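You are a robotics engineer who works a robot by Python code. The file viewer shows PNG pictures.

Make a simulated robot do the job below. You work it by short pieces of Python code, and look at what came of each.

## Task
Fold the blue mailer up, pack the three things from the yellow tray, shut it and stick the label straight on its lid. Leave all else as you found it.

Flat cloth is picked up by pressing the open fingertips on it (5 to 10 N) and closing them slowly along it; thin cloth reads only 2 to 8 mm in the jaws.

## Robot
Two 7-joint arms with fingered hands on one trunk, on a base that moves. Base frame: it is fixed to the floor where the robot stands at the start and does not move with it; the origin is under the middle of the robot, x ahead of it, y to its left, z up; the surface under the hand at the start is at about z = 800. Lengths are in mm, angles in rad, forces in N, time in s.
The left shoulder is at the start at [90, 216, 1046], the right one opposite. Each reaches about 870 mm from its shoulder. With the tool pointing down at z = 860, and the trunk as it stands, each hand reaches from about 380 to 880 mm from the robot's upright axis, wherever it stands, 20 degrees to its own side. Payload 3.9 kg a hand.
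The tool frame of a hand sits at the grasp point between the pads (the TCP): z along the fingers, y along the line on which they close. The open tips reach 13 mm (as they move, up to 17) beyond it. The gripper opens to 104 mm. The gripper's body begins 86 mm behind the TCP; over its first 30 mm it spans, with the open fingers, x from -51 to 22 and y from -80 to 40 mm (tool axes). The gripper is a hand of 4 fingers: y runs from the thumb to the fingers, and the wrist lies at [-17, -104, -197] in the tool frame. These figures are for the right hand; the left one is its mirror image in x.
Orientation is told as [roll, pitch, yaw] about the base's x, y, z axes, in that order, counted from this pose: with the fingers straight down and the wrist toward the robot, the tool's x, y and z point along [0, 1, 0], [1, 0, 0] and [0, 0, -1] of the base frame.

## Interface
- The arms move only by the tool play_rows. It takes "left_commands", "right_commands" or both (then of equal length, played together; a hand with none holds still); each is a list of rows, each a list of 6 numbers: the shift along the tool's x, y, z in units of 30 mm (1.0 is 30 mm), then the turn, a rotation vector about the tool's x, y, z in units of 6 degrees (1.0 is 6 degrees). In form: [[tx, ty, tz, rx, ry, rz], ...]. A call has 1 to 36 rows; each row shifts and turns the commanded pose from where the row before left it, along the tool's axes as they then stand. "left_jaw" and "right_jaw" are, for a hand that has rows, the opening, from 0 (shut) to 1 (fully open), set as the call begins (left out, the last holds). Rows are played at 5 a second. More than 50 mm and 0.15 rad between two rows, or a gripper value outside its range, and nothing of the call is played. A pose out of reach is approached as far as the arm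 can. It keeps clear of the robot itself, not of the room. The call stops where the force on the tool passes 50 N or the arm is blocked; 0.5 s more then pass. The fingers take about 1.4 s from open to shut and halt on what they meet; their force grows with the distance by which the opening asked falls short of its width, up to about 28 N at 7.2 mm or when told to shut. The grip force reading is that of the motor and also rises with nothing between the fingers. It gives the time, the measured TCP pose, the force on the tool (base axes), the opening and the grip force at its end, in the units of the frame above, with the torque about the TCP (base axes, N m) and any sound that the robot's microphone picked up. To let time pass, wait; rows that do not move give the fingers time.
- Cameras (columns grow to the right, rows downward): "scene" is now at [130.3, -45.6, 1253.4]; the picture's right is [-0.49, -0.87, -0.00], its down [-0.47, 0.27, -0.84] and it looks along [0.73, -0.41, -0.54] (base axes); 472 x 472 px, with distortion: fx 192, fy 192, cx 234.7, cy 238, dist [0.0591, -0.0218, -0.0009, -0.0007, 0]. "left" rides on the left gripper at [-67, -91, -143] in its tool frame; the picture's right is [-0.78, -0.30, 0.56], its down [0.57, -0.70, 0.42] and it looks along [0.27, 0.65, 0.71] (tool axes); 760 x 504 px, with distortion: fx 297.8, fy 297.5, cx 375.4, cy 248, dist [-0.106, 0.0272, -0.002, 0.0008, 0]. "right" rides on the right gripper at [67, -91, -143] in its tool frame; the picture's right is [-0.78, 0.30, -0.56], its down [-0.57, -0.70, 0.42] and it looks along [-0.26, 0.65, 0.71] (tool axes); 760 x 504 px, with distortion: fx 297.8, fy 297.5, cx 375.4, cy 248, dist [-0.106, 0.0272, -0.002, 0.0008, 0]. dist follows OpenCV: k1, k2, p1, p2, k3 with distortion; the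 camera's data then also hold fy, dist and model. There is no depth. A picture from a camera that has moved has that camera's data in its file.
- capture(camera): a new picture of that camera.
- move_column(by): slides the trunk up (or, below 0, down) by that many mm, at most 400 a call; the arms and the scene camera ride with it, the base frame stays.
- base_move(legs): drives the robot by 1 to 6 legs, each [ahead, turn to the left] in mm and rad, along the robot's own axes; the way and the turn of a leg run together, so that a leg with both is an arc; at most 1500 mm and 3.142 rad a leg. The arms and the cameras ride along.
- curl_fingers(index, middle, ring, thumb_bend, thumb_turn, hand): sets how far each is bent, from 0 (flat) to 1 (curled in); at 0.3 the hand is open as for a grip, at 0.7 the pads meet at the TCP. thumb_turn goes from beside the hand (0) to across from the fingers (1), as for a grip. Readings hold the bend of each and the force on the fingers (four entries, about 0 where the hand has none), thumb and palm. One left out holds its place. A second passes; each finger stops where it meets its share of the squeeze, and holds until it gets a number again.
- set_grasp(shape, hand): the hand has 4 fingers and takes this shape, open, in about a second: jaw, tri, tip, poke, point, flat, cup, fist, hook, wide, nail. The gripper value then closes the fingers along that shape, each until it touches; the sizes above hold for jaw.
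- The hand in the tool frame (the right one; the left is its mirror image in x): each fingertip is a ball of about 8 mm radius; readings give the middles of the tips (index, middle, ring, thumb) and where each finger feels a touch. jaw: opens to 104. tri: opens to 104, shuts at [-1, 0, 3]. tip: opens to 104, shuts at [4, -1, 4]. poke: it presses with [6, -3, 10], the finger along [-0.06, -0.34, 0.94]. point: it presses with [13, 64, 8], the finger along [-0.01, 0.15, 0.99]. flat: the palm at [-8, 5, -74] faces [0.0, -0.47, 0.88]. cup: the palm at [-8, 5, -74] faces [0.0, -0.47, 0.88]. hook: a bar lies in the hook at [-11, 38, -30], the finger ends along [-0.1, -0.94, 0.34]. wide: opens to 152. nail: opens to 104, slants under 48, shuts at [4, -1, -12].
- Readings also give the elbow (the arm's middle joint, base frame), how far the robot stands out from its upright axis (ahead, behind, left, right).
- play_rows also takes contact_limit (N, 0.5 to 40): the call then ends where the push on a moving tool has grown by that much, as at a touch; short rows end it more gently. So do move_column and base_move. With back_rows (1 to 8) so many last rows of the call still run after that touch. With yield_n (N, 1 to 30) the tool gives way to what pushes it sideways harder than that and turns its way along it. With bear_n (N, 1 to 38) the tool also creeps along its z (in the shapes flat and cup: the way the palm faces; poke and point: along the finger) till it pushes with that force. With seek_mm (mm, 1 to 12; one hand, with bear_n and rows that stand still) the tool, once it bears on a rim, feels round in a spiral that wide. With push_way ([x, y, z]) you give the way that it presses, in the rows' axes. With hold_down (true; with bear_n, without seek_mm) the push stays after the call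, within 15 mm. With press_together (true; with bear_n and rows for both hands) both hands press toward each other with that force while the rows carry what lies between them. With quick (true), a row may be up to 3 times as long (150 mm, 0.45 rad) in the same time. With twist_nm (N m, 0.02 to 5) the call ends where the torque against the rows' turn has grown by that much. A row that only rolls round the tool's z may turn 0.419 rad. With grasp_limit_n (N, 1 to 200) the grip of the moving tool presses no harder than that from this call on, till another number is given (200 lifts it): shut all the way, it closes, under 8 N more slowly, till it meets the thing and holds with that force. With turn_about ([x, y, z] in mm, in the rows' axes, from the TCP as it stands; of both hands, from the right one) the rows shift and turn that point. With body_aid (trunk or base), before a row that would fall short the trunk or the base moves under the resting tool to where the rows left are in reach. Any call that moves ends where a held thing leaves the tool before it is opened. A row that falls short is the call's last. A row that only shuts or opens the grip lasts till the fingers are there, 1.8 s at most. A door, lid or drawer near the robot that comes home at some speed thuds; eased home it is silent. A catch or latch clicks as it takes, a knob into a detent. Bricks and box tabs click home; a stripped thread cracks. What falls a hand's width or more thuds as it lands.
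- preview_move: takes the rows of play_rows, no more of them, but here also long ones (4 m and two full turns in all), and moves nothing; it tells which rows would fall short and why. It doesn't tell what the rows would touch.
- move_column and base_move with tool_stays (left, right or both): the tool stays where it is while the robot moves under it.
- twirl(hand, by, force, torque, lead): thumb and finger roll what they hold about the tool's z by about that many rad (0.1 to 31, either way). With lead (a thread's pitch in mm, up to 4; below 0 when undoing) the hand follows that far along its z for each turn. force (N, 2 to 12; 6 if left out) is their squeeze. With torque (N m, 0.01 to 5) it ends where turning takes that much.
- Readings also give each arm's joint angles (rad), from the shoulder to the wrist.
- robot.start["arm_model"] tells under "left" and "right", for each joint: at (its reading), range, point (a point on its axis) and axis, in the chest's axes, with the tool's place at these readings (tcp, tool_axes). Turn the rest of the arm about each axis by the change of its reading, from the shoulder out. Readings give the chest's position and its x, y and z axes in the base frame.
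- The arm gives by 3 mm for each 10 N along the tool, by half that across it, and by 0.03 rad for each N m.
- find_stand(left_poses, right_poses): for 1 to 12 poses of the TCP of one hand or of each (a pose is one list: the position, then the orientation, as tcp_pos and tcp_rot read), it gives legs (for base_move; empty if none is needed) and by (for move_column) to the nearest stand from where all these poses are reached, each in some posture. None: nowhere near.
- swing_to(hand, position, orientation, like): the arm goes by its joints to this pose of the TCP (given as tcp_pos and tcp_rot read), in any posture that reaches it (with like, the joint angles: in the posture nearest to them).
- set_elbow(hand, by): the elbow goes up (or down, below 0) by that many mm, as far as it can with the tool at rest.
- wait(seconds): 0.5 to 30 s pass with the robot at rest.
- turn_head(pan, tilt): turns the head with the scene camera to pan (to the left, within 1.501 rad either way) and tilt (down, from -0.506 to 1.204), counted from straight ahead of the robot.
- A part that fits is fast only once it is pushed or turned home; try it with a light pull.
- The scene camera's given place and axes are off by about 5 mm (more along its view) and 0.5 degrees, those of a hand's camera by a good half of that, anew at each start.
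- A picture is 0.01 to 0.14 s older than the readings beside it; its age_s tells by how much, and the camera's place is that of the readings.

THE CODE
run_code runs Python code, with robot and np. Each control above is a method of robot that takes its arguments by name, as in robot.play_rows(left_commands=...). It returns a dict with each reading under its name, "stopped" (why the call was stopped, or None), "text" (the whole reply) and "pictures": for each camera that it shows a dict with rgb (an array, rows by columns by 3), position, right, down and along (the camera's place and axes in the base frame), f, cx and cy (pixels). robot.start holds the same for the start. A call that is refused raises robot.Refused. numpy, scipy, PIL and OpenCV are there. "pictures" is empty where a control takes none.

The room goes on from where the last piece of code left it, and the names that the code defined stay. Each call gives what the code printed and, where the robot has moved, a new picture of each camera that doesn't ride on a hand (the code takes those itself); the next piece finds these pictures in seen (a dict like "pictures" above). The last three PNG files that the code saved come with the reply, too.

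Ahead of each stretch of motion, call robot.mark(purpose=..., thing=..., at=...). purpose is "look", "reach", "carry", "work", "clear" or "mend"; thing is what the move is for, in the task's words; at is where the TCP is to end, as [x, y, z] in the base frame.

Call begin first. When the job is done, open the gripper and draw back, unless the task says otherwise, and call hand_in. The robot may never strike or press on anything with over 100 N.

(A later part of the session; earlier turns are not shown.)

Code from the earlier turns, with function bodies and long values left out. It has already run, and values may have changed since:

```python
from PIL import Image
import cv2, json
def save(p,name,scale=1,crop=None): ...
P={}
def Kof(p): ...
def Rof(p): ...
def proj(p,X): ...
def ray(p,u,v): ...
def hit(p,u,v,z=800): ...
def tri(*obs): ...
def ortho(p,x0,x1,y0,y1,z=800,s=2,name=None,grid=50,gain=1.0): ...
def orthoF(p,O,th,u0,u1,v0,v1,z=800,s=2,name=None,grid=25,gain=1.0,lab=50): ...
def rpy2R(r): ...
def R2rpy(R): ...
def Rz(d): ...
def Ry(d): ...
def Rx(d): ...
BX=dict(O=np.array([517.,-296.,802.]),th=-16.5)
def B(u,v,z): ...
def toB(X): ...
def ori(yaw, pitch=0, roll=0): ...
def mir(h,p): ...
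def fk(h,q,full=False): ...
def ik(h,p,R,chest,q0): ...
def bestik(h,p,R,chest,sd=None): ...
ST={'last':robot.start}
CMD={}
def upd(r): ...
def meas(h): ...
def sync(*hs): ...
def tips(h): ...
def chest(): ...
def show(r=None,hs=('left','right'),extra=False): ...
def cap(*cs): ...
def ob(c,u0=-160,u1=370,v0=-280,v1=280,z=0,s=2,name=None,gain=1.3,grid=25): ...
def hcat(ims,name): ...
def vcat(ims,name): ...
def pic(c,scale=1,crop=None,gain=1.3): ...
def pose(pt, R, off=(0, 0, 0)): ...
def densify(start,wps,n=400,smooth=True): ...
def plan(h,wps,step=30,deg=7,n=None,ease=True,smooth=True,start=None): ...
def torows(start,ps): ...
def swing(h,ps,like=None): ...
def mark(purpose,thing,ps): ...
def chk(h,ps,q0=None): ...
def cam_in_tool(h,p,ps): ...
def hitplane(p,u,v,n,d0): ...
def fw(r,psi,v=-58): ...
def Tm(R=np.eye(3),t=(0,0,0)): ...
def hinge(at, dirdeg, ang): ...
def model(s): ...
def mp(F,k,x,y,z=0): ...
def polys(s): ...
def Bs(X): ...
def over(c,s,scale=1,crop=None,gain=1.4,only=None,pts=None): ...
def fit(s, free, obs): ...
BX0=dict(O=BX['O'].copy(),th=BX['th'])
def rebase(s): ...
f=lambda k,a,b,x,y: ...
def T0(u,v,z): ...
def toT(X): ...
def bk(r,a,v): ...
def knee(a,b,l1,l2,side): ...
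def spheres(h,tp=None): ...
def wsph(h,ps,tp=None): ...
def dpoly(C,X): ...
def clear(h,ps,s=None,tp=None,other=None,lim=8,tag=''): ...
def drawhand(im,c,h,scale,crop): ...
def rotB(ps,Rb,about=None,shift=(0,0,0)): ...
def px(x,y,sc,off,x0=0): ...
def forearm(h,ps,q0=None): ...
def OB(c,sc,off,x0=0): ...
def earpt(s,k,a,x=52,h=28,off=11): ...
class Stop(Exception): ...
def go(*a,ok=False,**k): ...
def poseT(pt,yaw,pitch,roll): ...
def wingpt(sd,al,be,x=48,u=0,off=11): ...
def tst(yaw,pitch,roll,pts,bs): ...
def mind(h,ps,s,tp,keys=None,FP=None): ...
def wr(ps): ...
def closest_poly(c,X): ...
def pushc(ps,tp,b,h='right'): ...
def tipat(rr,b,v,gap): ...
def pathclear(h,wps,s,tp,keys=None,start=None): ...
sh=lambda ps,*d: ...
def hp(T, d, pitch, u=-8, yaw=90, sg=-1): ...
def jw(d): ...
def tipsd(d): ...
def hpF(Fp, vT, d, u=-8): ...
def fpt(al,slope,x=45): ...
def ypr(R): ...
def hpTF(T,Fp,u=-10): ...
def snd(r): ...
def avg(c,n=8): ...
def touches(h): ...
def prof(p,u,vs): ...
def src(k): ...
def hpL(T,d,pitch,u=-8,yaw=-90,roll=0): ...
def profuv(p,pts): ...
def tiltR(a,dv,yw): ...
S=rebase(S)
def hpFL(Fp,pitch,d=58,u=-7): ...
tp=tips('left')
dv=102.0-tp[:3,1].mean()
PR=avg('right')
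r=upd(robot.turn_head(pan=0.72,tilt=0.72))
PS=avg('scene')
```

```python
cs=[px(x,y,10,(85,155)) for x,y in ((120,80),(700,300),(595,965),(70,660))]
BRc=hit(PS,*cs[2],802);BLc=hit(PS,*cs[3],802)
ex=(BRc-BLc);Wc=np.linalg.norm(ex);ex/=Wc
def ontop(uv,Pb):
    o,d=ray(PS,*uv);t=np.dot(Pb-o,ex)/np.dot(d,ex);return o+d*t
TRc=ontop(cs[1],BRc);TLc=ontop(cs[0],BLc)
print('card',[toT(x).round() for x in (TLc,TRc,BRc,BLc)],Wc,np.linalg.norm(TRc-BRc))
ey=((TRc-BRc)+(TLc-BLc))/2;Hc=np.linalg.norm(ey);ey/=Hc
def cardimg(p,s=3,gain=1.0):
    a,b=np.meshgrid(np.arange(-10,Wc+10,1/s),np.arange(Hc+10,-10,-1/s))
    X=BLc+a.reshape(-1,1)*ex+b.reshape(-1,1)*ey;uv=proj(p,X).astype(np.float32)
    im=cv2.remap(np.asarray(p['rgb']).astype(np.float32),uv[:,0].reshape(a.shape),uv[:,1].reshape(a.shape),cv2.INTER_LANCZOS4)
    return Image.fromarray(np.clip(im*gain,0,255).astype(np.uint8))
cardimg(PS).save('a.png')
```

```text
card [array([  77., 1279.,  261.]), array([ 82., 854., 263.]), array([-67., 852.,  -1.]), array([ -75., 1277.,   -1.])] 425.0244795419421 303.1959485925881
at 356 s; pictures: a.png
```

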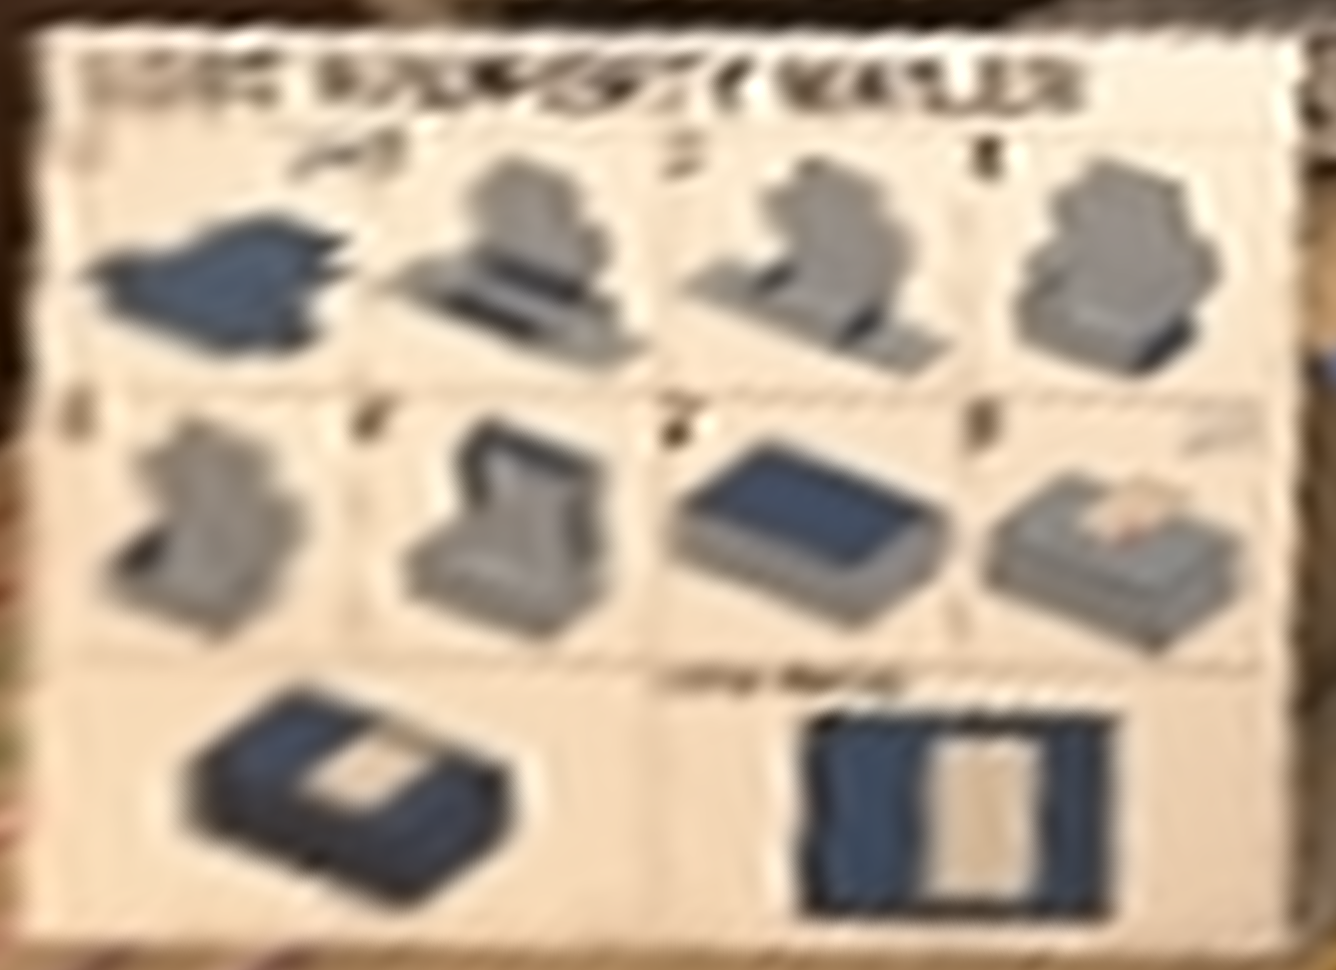

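```python
ch=np.array(ST['last']['chest position']);ax=np.array(ST['last']['chest axes'])
SHL=toB(np.array([97.3,-53.2,0])+Rz(np.degrees(-0.415))@np.array([90,216,1046+190.]));SHR=toB(np.array([97.3,-53.2,0])+Rz(np.degrees(-0.415))@np.array([90,-216,1046+190.]));print(SHL,SHR)
# refit the box
cap('left','right')
o2=OB('left',1.4,(0,0))
S.update(v=-4);S=rebase(S)
ph_h=poseT((-10,634,120),-5,0,0); ph_g=poseT((-7,634,12),-5,0,0)
lup=sh(meas('left'),-10,10,75); lmid=poseT((-10,330,190),-50,0,0)
pl_h=pose((0,0,120),ori(0,0)); pl_g=pose((0,0,12),ori(0,0))
chk('left',[lup,lmid,ph_h,ph_g,lmid,pl_h,pl_g])
clear('left',pl_g,S,tipsd(92),lim=15);clear('left',pl_h,S,tipsd(88),lim=15)
go(left=[lup,lmid,ph_h,ph_g,ph_h,poseT((-10,300,190),0,0,0),pl_h,pl_g],preview=True,step=48,deg=8)
rpark=pose((40,-215,150),ori(62,15,0)); rup=sh(meas('right'),0,-22,55)
chk('right',[rup,rpark]);pathclear('right',[rup,rpark],S,tipsd(54),start=meas('right'))
print(robot.start['arm_model']['left'])
```

```text
[-372.5  444.6  433. ] [-455.5   20.6  433. ]
frame {'O': array([ 531.5, -411.3,  803. ]), 'th': -12.7}
left [-17.2 115.4 152.6] err 0.0 [ 0.98  0.74 -1.01  1.95  1.28 -1.1  -0.1 ] elbow [-122.  544.  317.] wrist [ -3. 214. 352.]
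left [-25.8 437.1 190. ] err 0.0 [-0.33  1.46  0.24  2.42  1.47 -0.94 -0.03] elbow [-354.  746.  385.] wrist [-74. 531. 387.]
left [ -5.6 740.4 120. ] err 0.0 [-0.41  0.79  0.6   1.98  1.05 -1.25 -0.16] elbow [-437.  686.  232.] wrist [-106.  773.  317.]
left [ -2.6 740.2  12. ] err 0.0 [-0.33  0.6   0.49  1.8   0.89 -1.12 -0.33] elbow [-429.  643.  187.] wrist [-103.  773.  209.]
left [-25.8 437.1 190. ] err 0.0 [-0.26  1.32  0.21  2.42  1.41 -1.07 -0.04] elbow [-355.  740.  343.] wrist [-74. 531. 387.]
left [  0.   0. 120.] err 0.0 [ 1.54  0.25 -1.64  1.56  0.9  -1.41  1.99] elbow [-102.  356.  408.] wrist [-104.   17.  317.]
left [ 0.  0. 12.] err 0.0 [ 1.12  0.09 -1.53  1.3   0.48 -1.41  1.84] elbow [-142.  357.  282.] wrist [-104.   17.  208.]
 left [ 0.  0. 12.] ['table:middle2 2', 'base:middle2 0', 'b:middle1 3', 'lid:ring1 14']
 left [  0.   0. 120.] ['lid:middle1 13']
41 rows: every row is in reach
left fingertips at the last pose, as now bent (base frame): [[542.0, -345.0, 958.0], [545.0, -327.0, 960.0], [550.0, -310.0, 961.0], [536.0, -335.0, 959.0]]
right [-71.6 -20.7  96.2] err 0.0 [-0.1   1.05 -0.29  2.26  1.03 -0.77  0.43] elbow [-523. -221.  258.] wrist [-182. -133.  254.]
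right [  40. -215.  150.] err 0.0 [ 0.71  0.99 -0.34  1.11  1.92 -1.45 -1.27] elbow [-343. -223.  320.] wrist [ -17. -357.  313.]
{'f': (14, 'thumb', 1), 'dR': (9, 'ring1', 22)}
{'at': [1.77343, 0.59271, -1.18194, 1.29643, -1.91637, 1.47969, -2.0656], 'range': [[-1.15192, 2.96706], [-0.40143, 2.56563], [-2.56563, 2.56563], [0.03491, 2.51327], [-2.86234, 2.86234], [-2.00713, 2.00713], [-3.00197, 3.00197]], 'point': [[69.9, 153.7, 0.1], [90.0, 215.9, 23.6], [171.3, 234.9, 47.0], [366.7, 250.2, 105.9], [439.2, 168.8, 135.6], [496.2, -63.6, 152.1], [529.3, -63.6, 108.2]], 'axis': [[0.0, -0.9554, -0.2954], [-0.2014, -0.2893, 0.9358], [-0.9378, -0.2188, -0.2695], [0.2936, -0.0856, -0.9521], [-0.4323, 0.8764, -0.2121], [0.7028, 0.4749, 0.5298], [-0.602, 0.0, 0.7985]], 'slides': [False, False, False, False, False, False, False], 'tcp': [600.7, -80.4, -44.4], 'tool_axes': [[0.0, 1.0, 0.0], [1.0, 0.0, 0.0002], [0.0002, 0.0, -1.0]]}
at 356 s; pictures: scene
```

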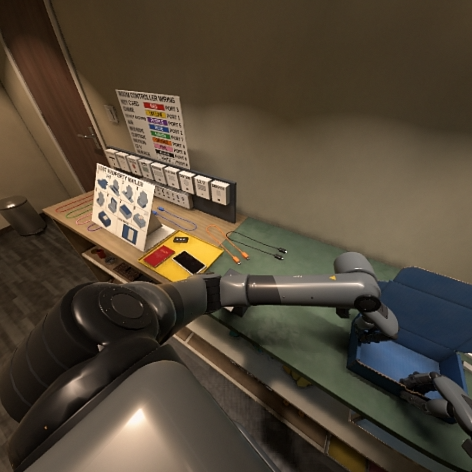

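```python
import inspect
print(BX,BX0)
print(S)
for n in ['rup','rpark','lup','lmid','ph_h','ph_g','pl_h','pl_g']:
    v=globals().get(n)
    if v is not None:
        print(n, np.round(toB(v[0]),1), np.round(ypr(v[1]),1))
```

```text
{'O': array([ 531.5, -411.3,  803. ]), 'th': -12.7} {'O': array([ 518.3, -298.5,  803. ]), 'th': -16.5}
{'yaw': 0, 'u': 0, 'f': 89, 'v': 0, 'feL': 90, 'b': 85.2, 'lid': -0.0, 'beL': 90, 'beR': 90, 'feR': 90, 'oR': 90, 'iR': 180, 'dR': 2, 'oL': 90, 'iL': 180}
rup [-71.6 -20.7  96.2] [ 8.3  7.4 23.8]
rpark [  40. -215.  150.] [62. 15.  0.]
lup [-17.2 115.4 152.6] [-90.   -1.7   0.8]
lmid [-25.8 437.1 190. ] [-53.8  -0.    0. ]
ph_h [ -5.6 740.4 120. ] [-8.8 -0.   0. ]
ph_g [ -2.6 740.2  12. ] [-8.8 -0.   0. ]
pl_h [  0.   0. 120.] [ 0. -0.  0.]
pl_g [ 0.  0. 12.] [ 0. -0.  0.]
at 356 s; pictures: none, as the robot has not moved
```

```python
cap()
pic('scene',2).save('a.png');pic('left',1.3).save('b.png');pic('right',1.3).save('c.png')
show()
```

```text
left tcpB [ -7.2 105.4  77.6] err [ 1.3 -2.7 12.3] 0.8deg F [-0.5 -2.7 20.7] w 0.0 ff [0.1, 13.9, 0.0, 0.0, 0.0, 0.0] q [ 0.65  0.42 -0.78  1.78  0.97 -1.27 -0.34]
   tips [[-14.7, 105.1, 74.1], [4.3, 104.4, 77.1], [22.0, 106.4, 78.3], [-5.8, 112.2, 75.8]] elbow [-178.  495.  211.]
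right tcpB [-71.6   1.3  41.2] err [-0.6  1.   5.9] 0.6deg F [ 2.6 -2.1 14.3] w 0.1 ff [20.3, 5.5, 5.8, 0.0, 28.5, 0.0] q [-0.02  1.09 -0.54  2.18  0.86 -0.58  0.55]
   tips [[-66.0, 11.0, 40.6], [-64.0, -6.8, 36.1], [-64.3, -24.8, 28.8], [-78.2, 1.5, 39.2]] elbow [-508. -227.  260.]
at 356 s; pictures: a.png, b.png, c.png
```

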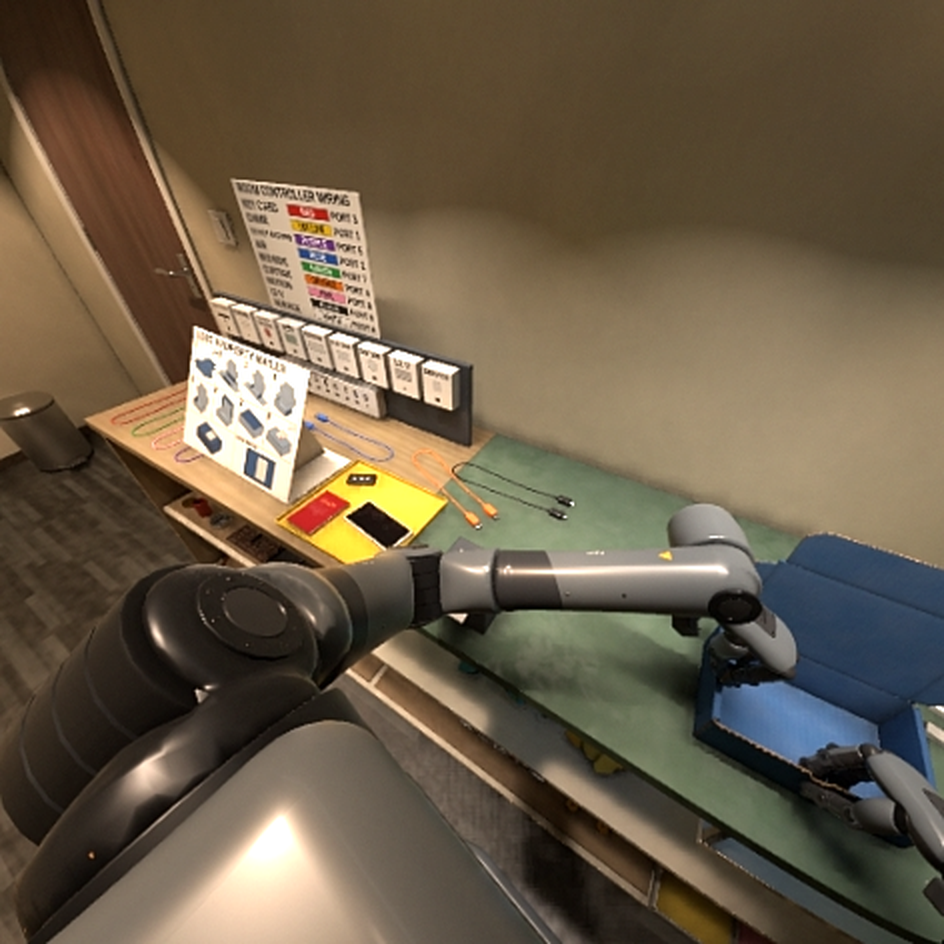

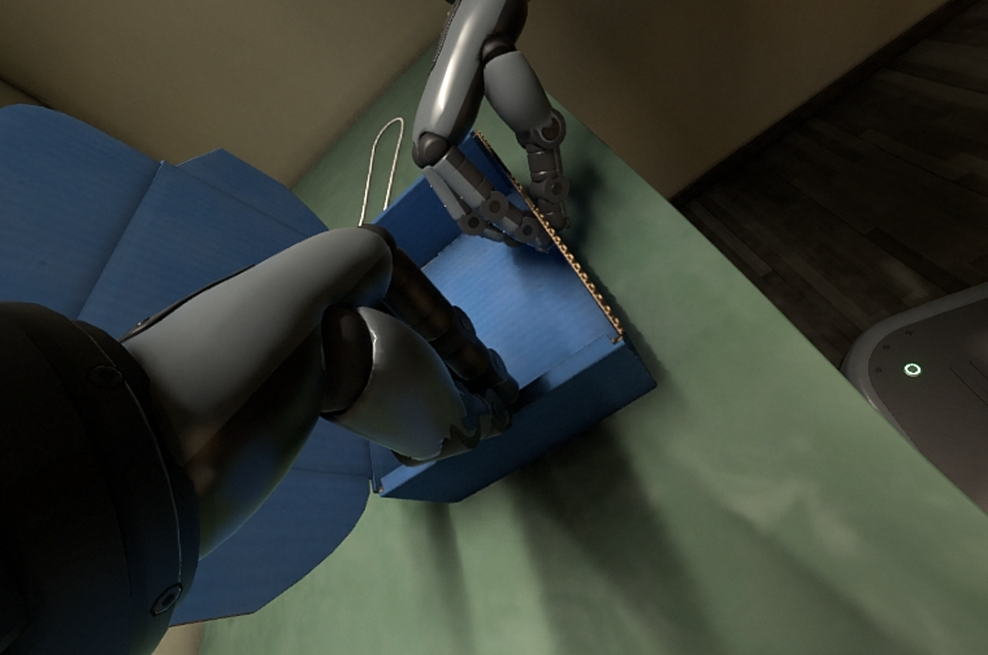

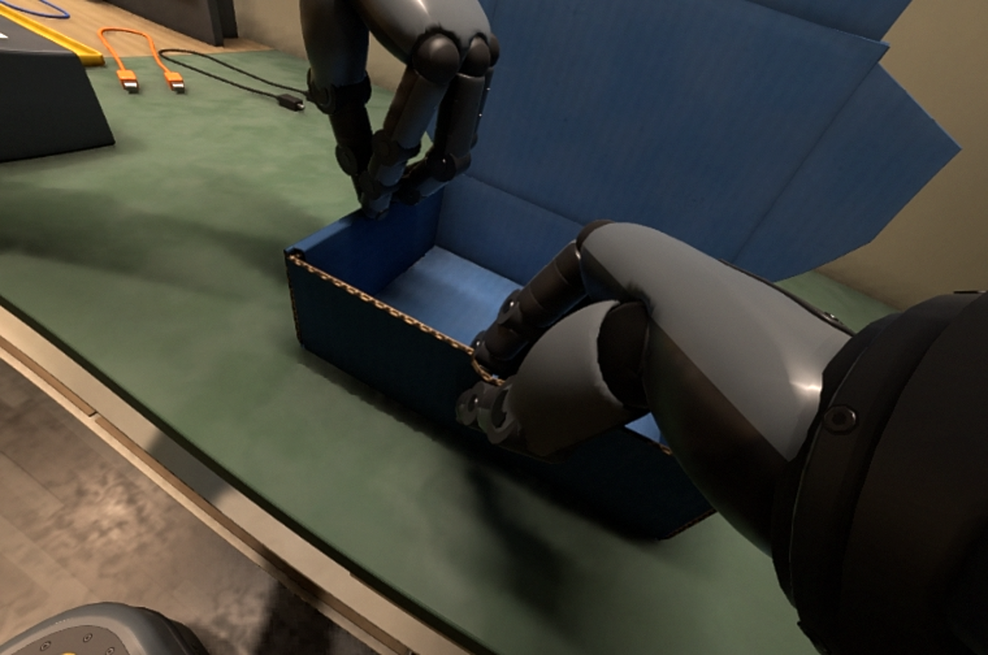

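```python
sync('left','right')
rpark=pose((20,-225,150),ori(62,15))
rmid=pose((-55,-130,135),ori(35,12,10))
pathclear('right',[rup,rmid,rpark],S,tipsd(50))
pathclear('left',[lup,lmid,ph_h],S,tipsd(104))
mark('clear','blue mailer',rup)
l1=sh(CMD['left'],0,0,18)
r=go(left=[l1],right=[sh(CMD['right'],0,0,1)],n=3,right_jaw=0.33,quiet=True)
mark('reach','phone in the yellow tray',ph_h)
r=go(left=[lup],right=[rup],step=22,quiet=True,ease=False)
r=go(left=[lmid,ph_h],right=[rmid,rpark],step=40,left_jaw=0.85)
cap()
pic('left',1.4).save('b.png');over('right',S,1.3).save('c.png')
```

```text
{'f': (11, 'thumb', 0)}
{}
t 363.8 stopped: None
   left joints allow a turn about the tool's z of : [3.142, -4.014]
   right joints allow a turn about the tool's z of : [4.014, -0.698]
left tcpB [ -4.1 742.9 111.7] err [ 1.5  2.4 -8.3] 0.8deg F [-0.2  0.9  0.1] w 90.3 ff [0.1, 0.1, 0.0, 0.0, 0.0, 0.0] q [-0.37  0.74  0.61  1.97  1.   -1.3  -0.2 ]
   tips [[42.5, 723.7, 105.6], [49.0, 745.5, 107.7], [52.3, 768.9, 110.1], [-57.0, 751.9, 108.6]] elbow [-426.  676.  215.]
right tcpB [  21.5 -225.8  139. ] err [  1.5  -0.8 -11. ] 0.8deg F [-0.  -0.4 -0.8] w 34.9 ff [0.1, 0.0, 0.0, 0.1, 0.0, 0.0] q [ 0.64  1.03 -0.3   1.16  1.94 -1.46 -1.27]
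   tips [[25.3, -199.4, 141.4], [44.0, -209.4, 141.4], [61.1, -219.4, 144.6], [9.5, -247.3, 129.9]] elbow [-360. -232.  318.]
at 364 s; pictures: scene, b.png, c.png
```

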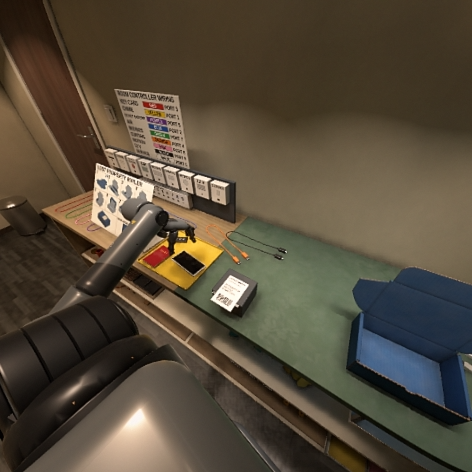

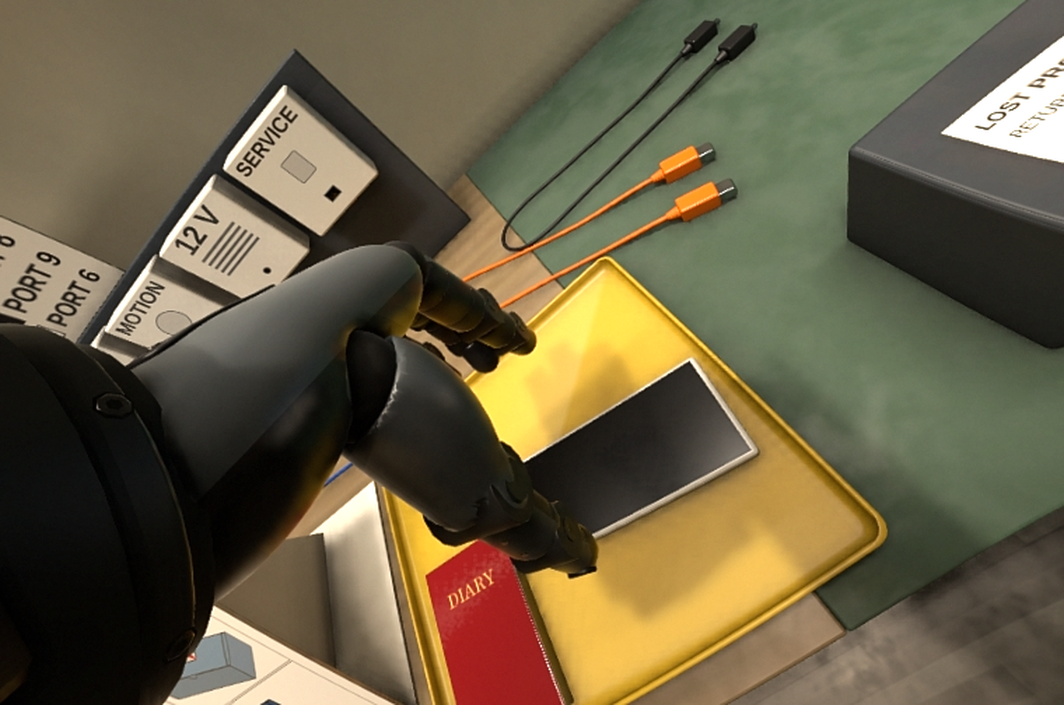

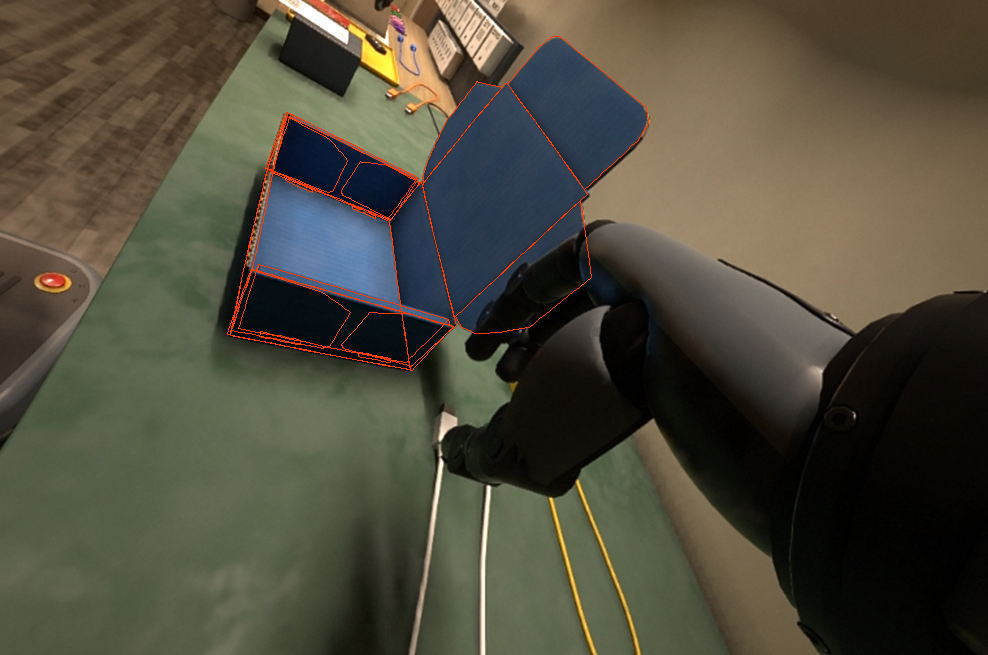

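```python
sync('left','right')
PL=avg('left',6);PS=avg('scene',8);PRb=avg('right',6)
th0=np.radians(BX0['th'])
a=orthoF(PL,BX0['O'],th0,-150,160,520,860,z=811,s=2.2,gain=1.1)
b=orthoF(PS,BX0['O'],th0,-150,160,520,860,z=811,s=2.2,gain=1.1)
hcat([a,b]).save('a.png') if False else None
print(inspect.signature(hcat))
W_=Image.new('RGB',(a.width*2,a.height));W_.paste(a,(0,0));W_.paste(b,(a.width,0));W_.save('a.png')
pic(PL,3,(280,200,680,504),1.2).save('b.png')
pic(PS,6,(120,215,280,330),1.2).save('c.png')
print(toT(PL['position']),toT(PS['position']))
```

```text
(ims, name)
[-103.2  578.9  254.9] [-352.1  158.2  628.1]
at 364 s; pictures: a.png, b.png, c.png
```

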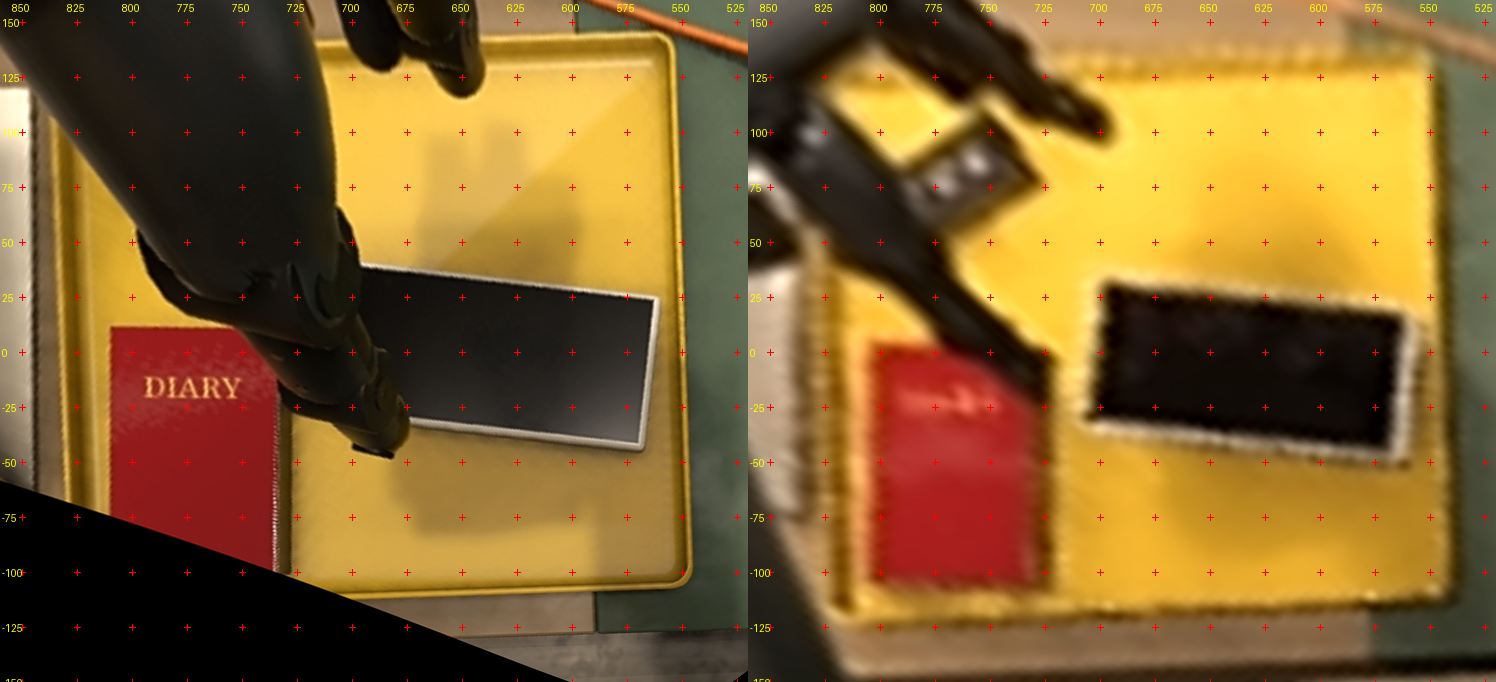

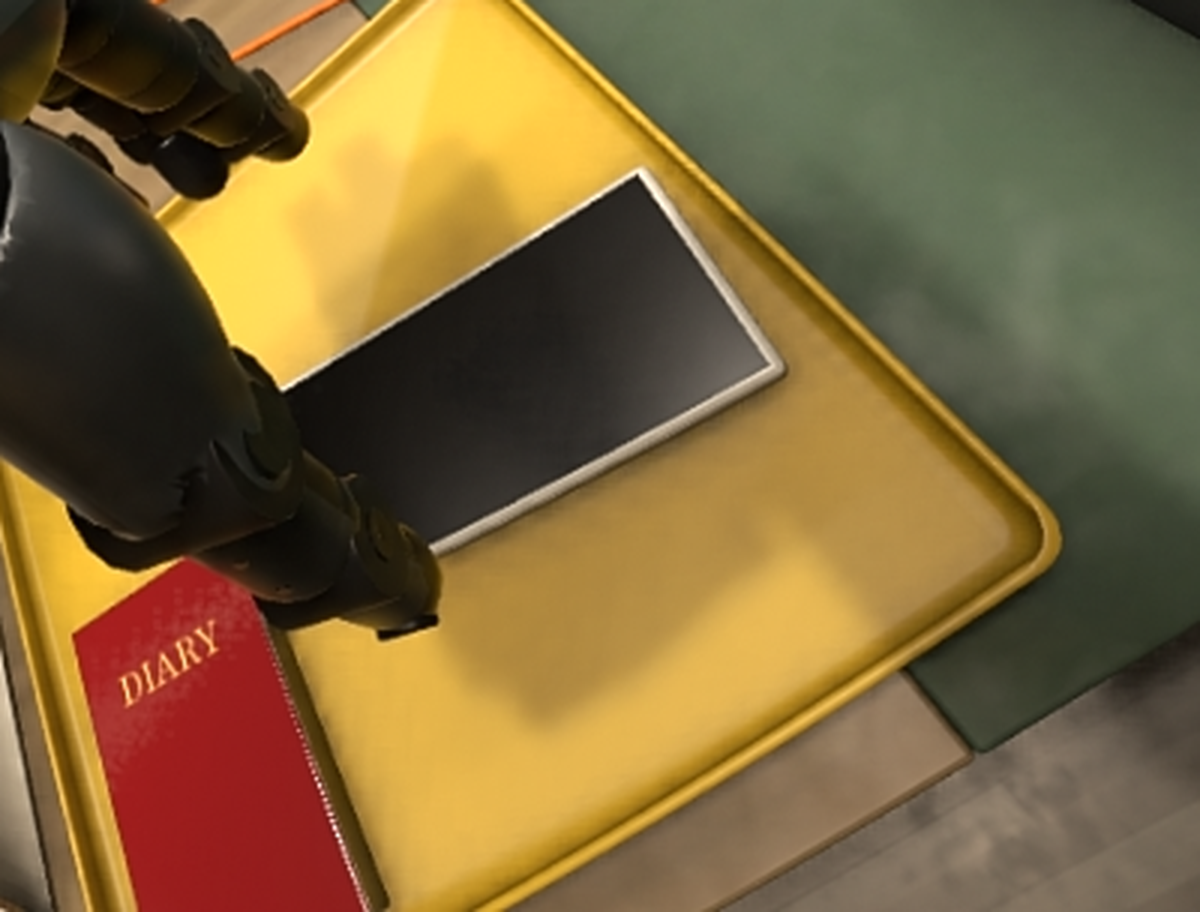

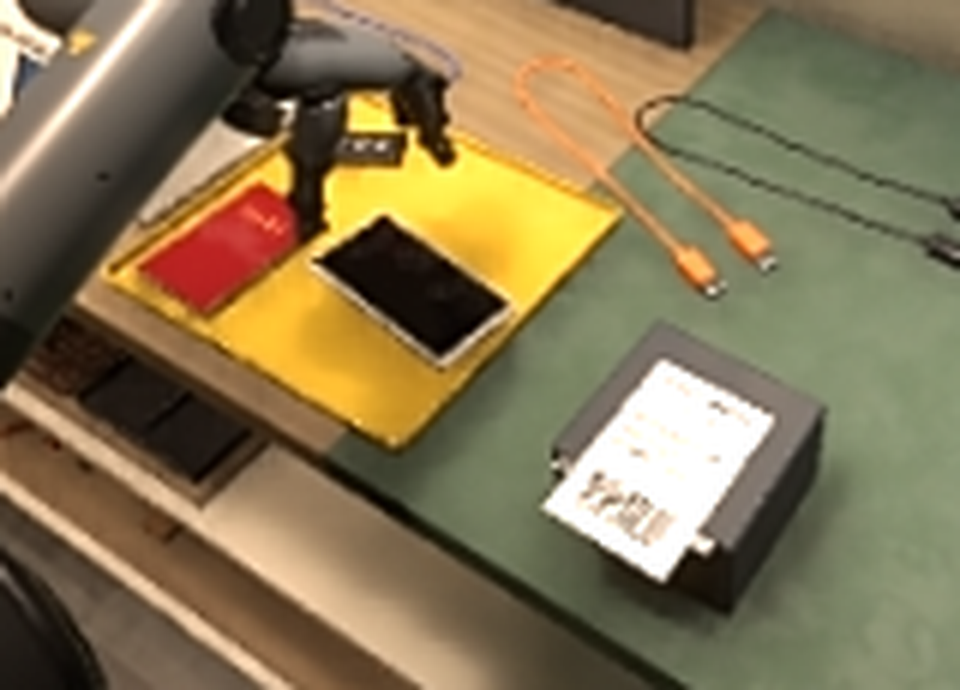

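```python
tp=np.array(ST['last']['left_fingertips'],float);print(tp)
for ro in (-5,0,5):
    ps=poseT((-0.5,636.6,30),-6.3,-1,ro);print(ro,toT(ps[0]+tp@ps[1].T).round(1).tolist())
g0=poseT((-0.5,636.6,28),-6.3,-1,-5)
go(left=[g0],preview=True)
```

```text
[[-11.9  49.1   5.4]
 [ 10.7  52.2   3.4]
 [ 34.3  51.8   1.1]
 [  0.8 -53.6   3.8]]
-5 [[46.9, 619.0, 24.8], [52.4, 641.2, 24.8], [54.6, 664.8, 25.0], [-53.8, 643.0, 27.1]]
0 [[46.9, 619.4, 23.7], [52.5, 641.5, 25.7], [54.7, 665.0, 28.0], [-53.7, 643.3, 27.1]]
5 [[46.9, 619.9, 22.7], [52.5, 641.8, 26.6], [54.8, 665.0, 31.0], [-53.7, 643.6, 27.2]]
5 rows: every row is in reach
left fingertips at the last pose, as now bent (base frame): [[737.0, 284.0, 825.0], [749.0, 303.0, 825.0], [758.0, 324.0, 826.0], [648.0, 333.0, 829.0]]
at 364 s; pictures: scene
```

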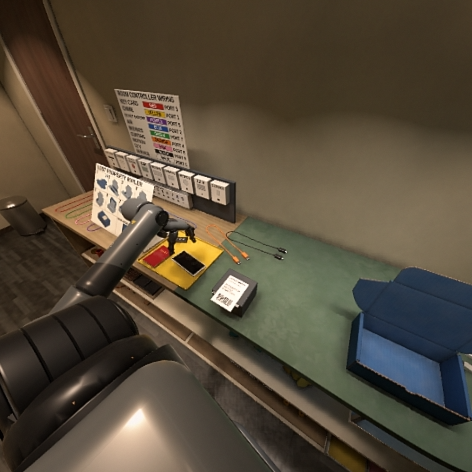

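```python
g0=poseT((-0.5,636.6,26),-6.3,0.5,-5)
mark('reach','phone in the yellow tray',poseT((-0.5,636.6,11),-6.3,0.5,-5))
r=go(left=[g0],step=28,left_jaw=0.78)
tp=np.array(ST['last']['left_fingertips'],float);m=meas('left');print(tp,toT(m[0]+tp@m[1].T).round(1).tolist())
PL=avg('left',4)
pic(PL,1.6,None,1.3).save('b.png')
orthoF(PL,BX0['O'],th0,-100,110,540,760,z=811,s=3.5,gain=1.1).save('a.png')
```

```text
t 365.3 stopped: None
   left joints allow a turn about the tool's z of : [2.793, -3.84]
left tcpB [  2.7 741.6  26.1] err [-1.3 -0.9  0.1] 0.3deg F [ 0.2  0.2 -0.3] w 81.9 ff [0.0, 0.0, 0.1, 0.0, 0.1, 0.0] q [-0.33  0.66  0.52  1.76  1.05 -1.16 -0.35]
   tips [[48.4, 722.4, 23.4], [52.9, 743.4, 21.6], [55.8, 766.7, 22.7], [-44.9, 749.8, 23.0]] elbow [-422.  656.  197.]
[[-10.7  48.3   4.1]
 [ 10.8  49.1   4. ]
 [ 34.1  47.9   0.8]
 [  0.2 -48.4   2.7]] [[45.1, 619.6, 23.4], [48.2, 640.8, 21.6], [49.5, 664.3, 22.7], [-49.9, 640.7, 23.0]]
at 365 s; pictures: scene, b.png, a.png
```

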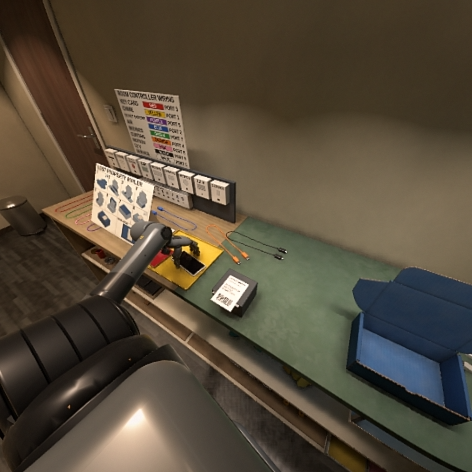

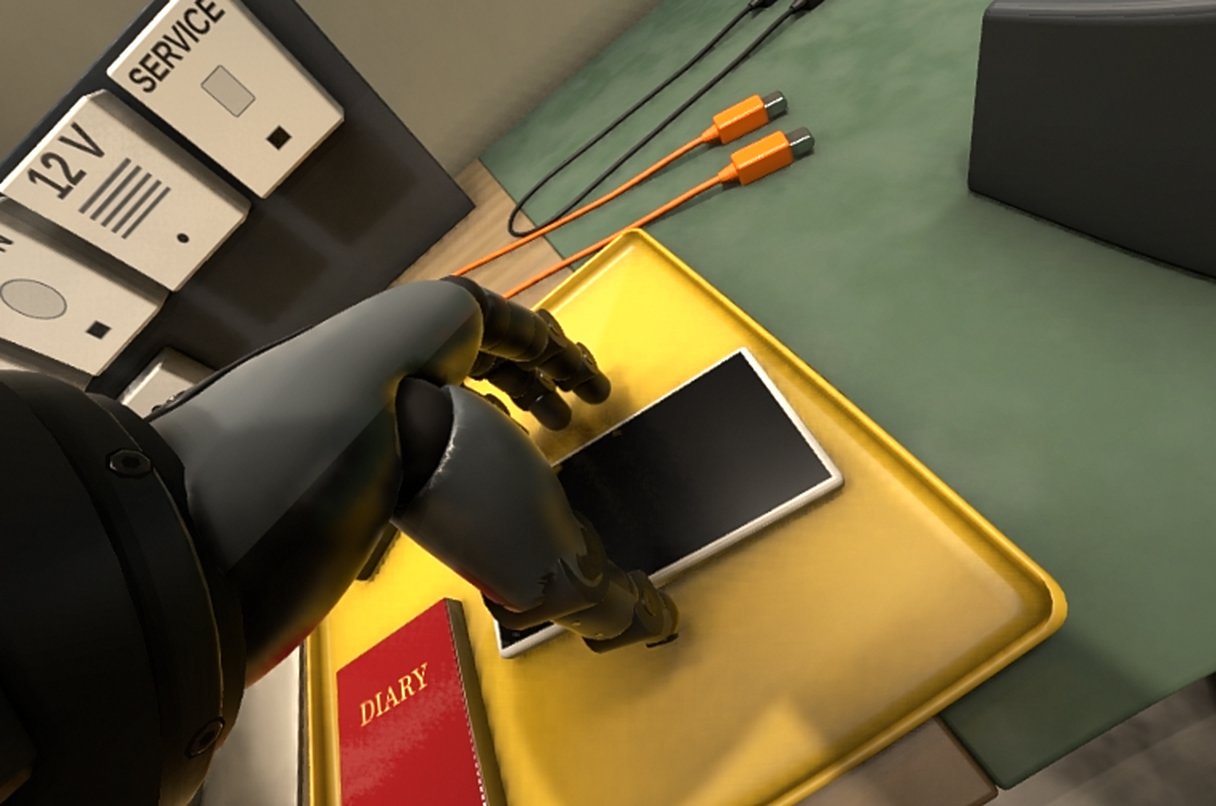

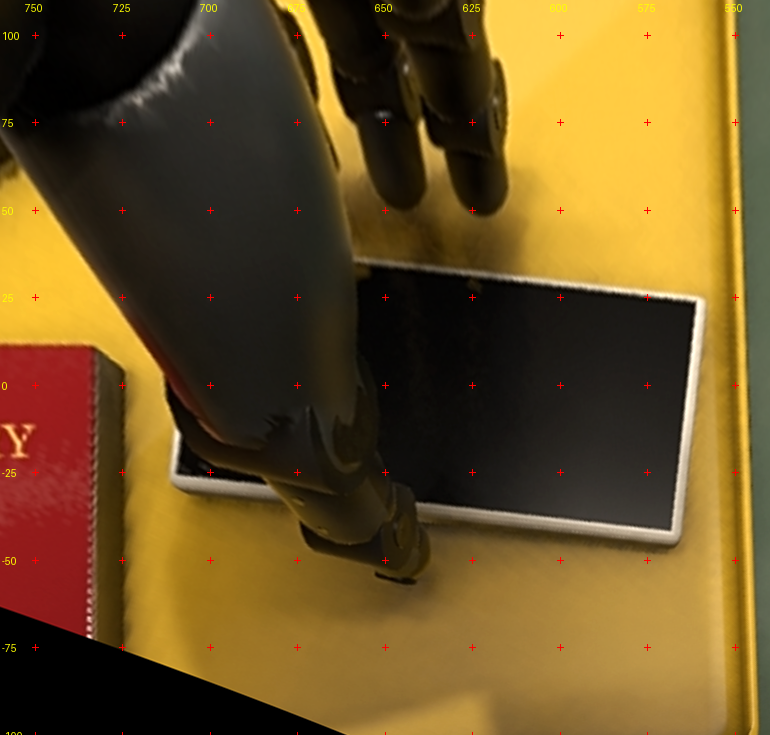

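```python
r=go(left=[sh(CMD['left'],0,0,-20)],step=6,ease=False,contact_limit=3)
sync('left','right')
r=go(left=[CMD['left']],raw=True,hold=7,left_jaw=0.0,bear_n=3,grasp_limit_n=22)
touches('left')
cap('left');pic('left',1.6).save('b.png')
```

```text
t 366.7 stopped: stopped in row 4 (left hand): the force on the tool changed by as much as was asked; the commanded pose now lies on the row's line, as far along as the tool got
   left joints allow a turn about the tool's z of : [2.793, -3.84]
   stopped in row 4 (left hand) : the force on the tool changed by as much as was asked; the commanded pose now lies on the row's line, as far along as the tool got
left tcpB [  3.1 740.9  14.8] err [0. 0. 0.] 0.0deg F [ 0.1 -0.4 -0.7] w 81.0 ff [0.0, 0.0, 0.0, 0.0, 0.1, 0.0] q [-0.32  0.65  0.51  1.75  1.04 -1.14 -0.37]
   tips [[48.8, 721.8, 12.1], [52.1, 743.4, 10.1], [56.1, 766.1, 11.4], [-44.6, 749.2, 11.7]] elbow [-419.  657.  194.]
t 369.8 stopped: None
   left_mean force : [-0.23, 0.19, 3.44]
   left_touch : [[-10.6, 35.0, 7.0], [11.1, 34.9, 5.2], [33.2, 34.8, 3.1], [-0.6, -35.7, 5.2]]
   right_mean force : [-0.07, -0.35, 0.12]
   left joints allow a turn about the tool's z of : [2.793, -3.84]
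left tcpB [  2.4 743.1  15.2] err [0. 0. 0.] 0.0deg F [ 0.8 -0.7  3.4] w 65.1 ff [4.6, 2.7, 1.1, 0.0, 8.1, 0.1] q [-0.32  0.65  0.51  1.75  1.05 -1.14 -0.37]
   tips [[40.1, 725.9, 11.6], [44.5, 746.5, 10.3], [48.5, 768.9, 12.1], [-39.3, 750.4, 12.0]] elbow [-419.  657.  194.]
at 370 s; pictures: scene, b.png
```

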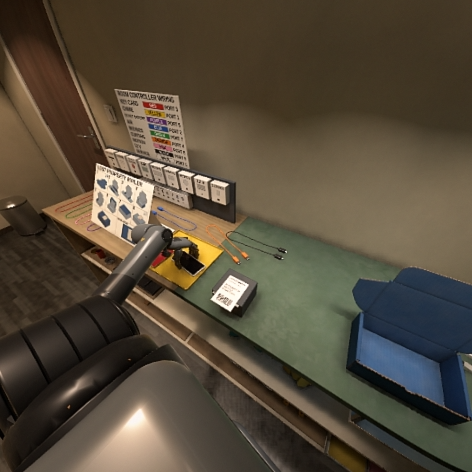

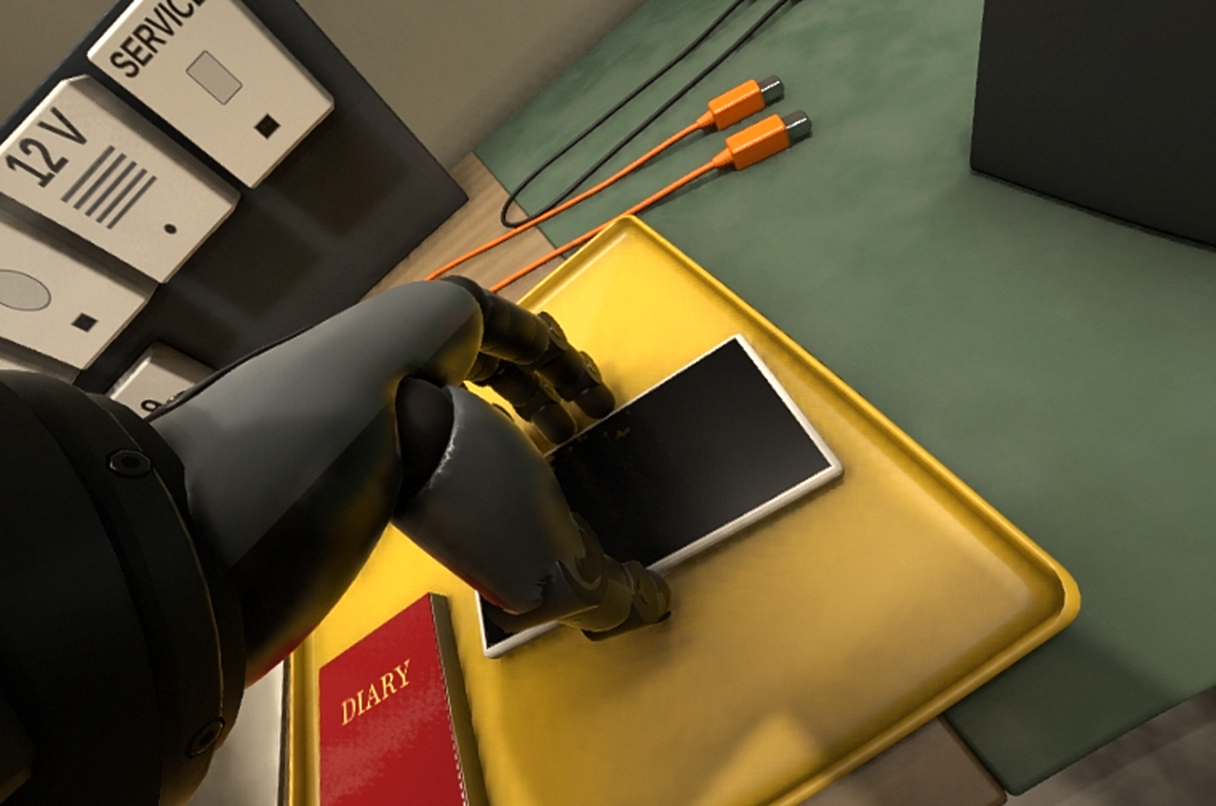

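```python
print(ST['last']['left_fingertips'])
r=go(left=[CMD['left']],raw=True,hold=5,bear_n=13)
print(ST['last']['left_fingertips'],ST['last']['left_grip_force'] if 'left_grip_force' in ST['last'] else None)
```

```text
[[-10.1, 40.1, 4.9], [11.0, 40.9, 4.4], [33.5, 41.0, 0.6], [0.3, -42.3, 2.7]]
t 371.5 stopped: None
   left_mean force : [-0.77, 0.96, 10.94]
   left_touch : [[-9.1, 34.5, 5.8], [11.6, 34.9, 3.1], [33.0, 34.2, 1.5], [-0.6, -36.5, 4.0]]
   right_mean force : [-0.08, 0.03, 0.0]
   left joints allow a turn about the tool's z of : [2.793, -3.84]
left tcpB [  2.4 742.8  15.2] err [0. 0. 0.] 0.0deg F [-1.9  1.5 13.2] w 63.0 ff [11.6, 5.9, 1.8, 0.0, 20.4, 0.0] q [-0.32  0.65  0.51  1.74  1.04 -1.13 -0.38]
   tips [[39.3, 725.7, 13.4], [44.5, 746.0, 10.4], [47.7, 768.5, 12.3], [-39.2, 750.1, 11.8]] elbow [-421.  651.  196.]
[[-10.4, 39.2, 3.3], [10.7, 40.8, 4.6], [33.2, 40.2, 0.8], [0.3, -42.3, 2.7]] None
at 371 s; pictures: scene
```

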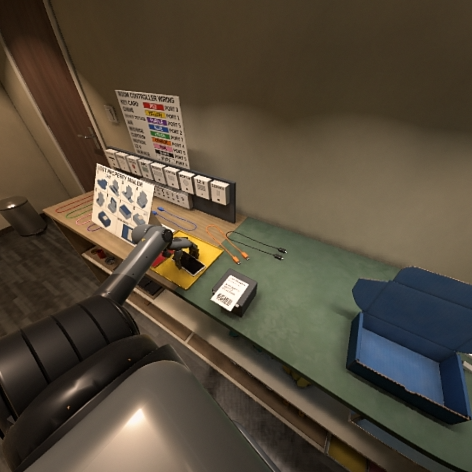

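```python
mark('carry','phone',pose((-4,0,14),ori(0,0.5,-5)))
gPh=meas('left')
r=go(left=[sh(CMD['left'],0,0,34)],step=9,ease=False,hold=2)
sync('left')
cap('left');pic('left',1.6).save('b.png')
```

```text
t 373.1 stopped: None
   left_mean force : [-0.02, 0.01, -1.5]
   left_touch : [None, [7.5, 40.9, 13.0], [37.4, 40.0, 8.9], [5.4, -29.7, 11.6]]
   right_mean force : [0.09, -0.2, -0.25]
   left joints allow a turn about the tool's z of : [2.793, -3.84]
left tcpB [  1.7 742.6  40.5] err [-0.8 -0.2 -8.7] 0.4deg F [-0.7 -0.8 -1.1] w 44.2 ff [0.0, 9.7, 2.8, 0.0, 12.0, 0.0] q [-0.33  0.68  0.54  1.79  1.06 -1.19 -0.33]
   tips [[18.9, 729.9, 39.4], [43.8, 745.8, 34.6], [46.9, 768.3, 37.2], [-26.4, 746.9, 37.1]] elbow [-421.  658.  202.]
at 373 s; pictures: scene, b.png
```

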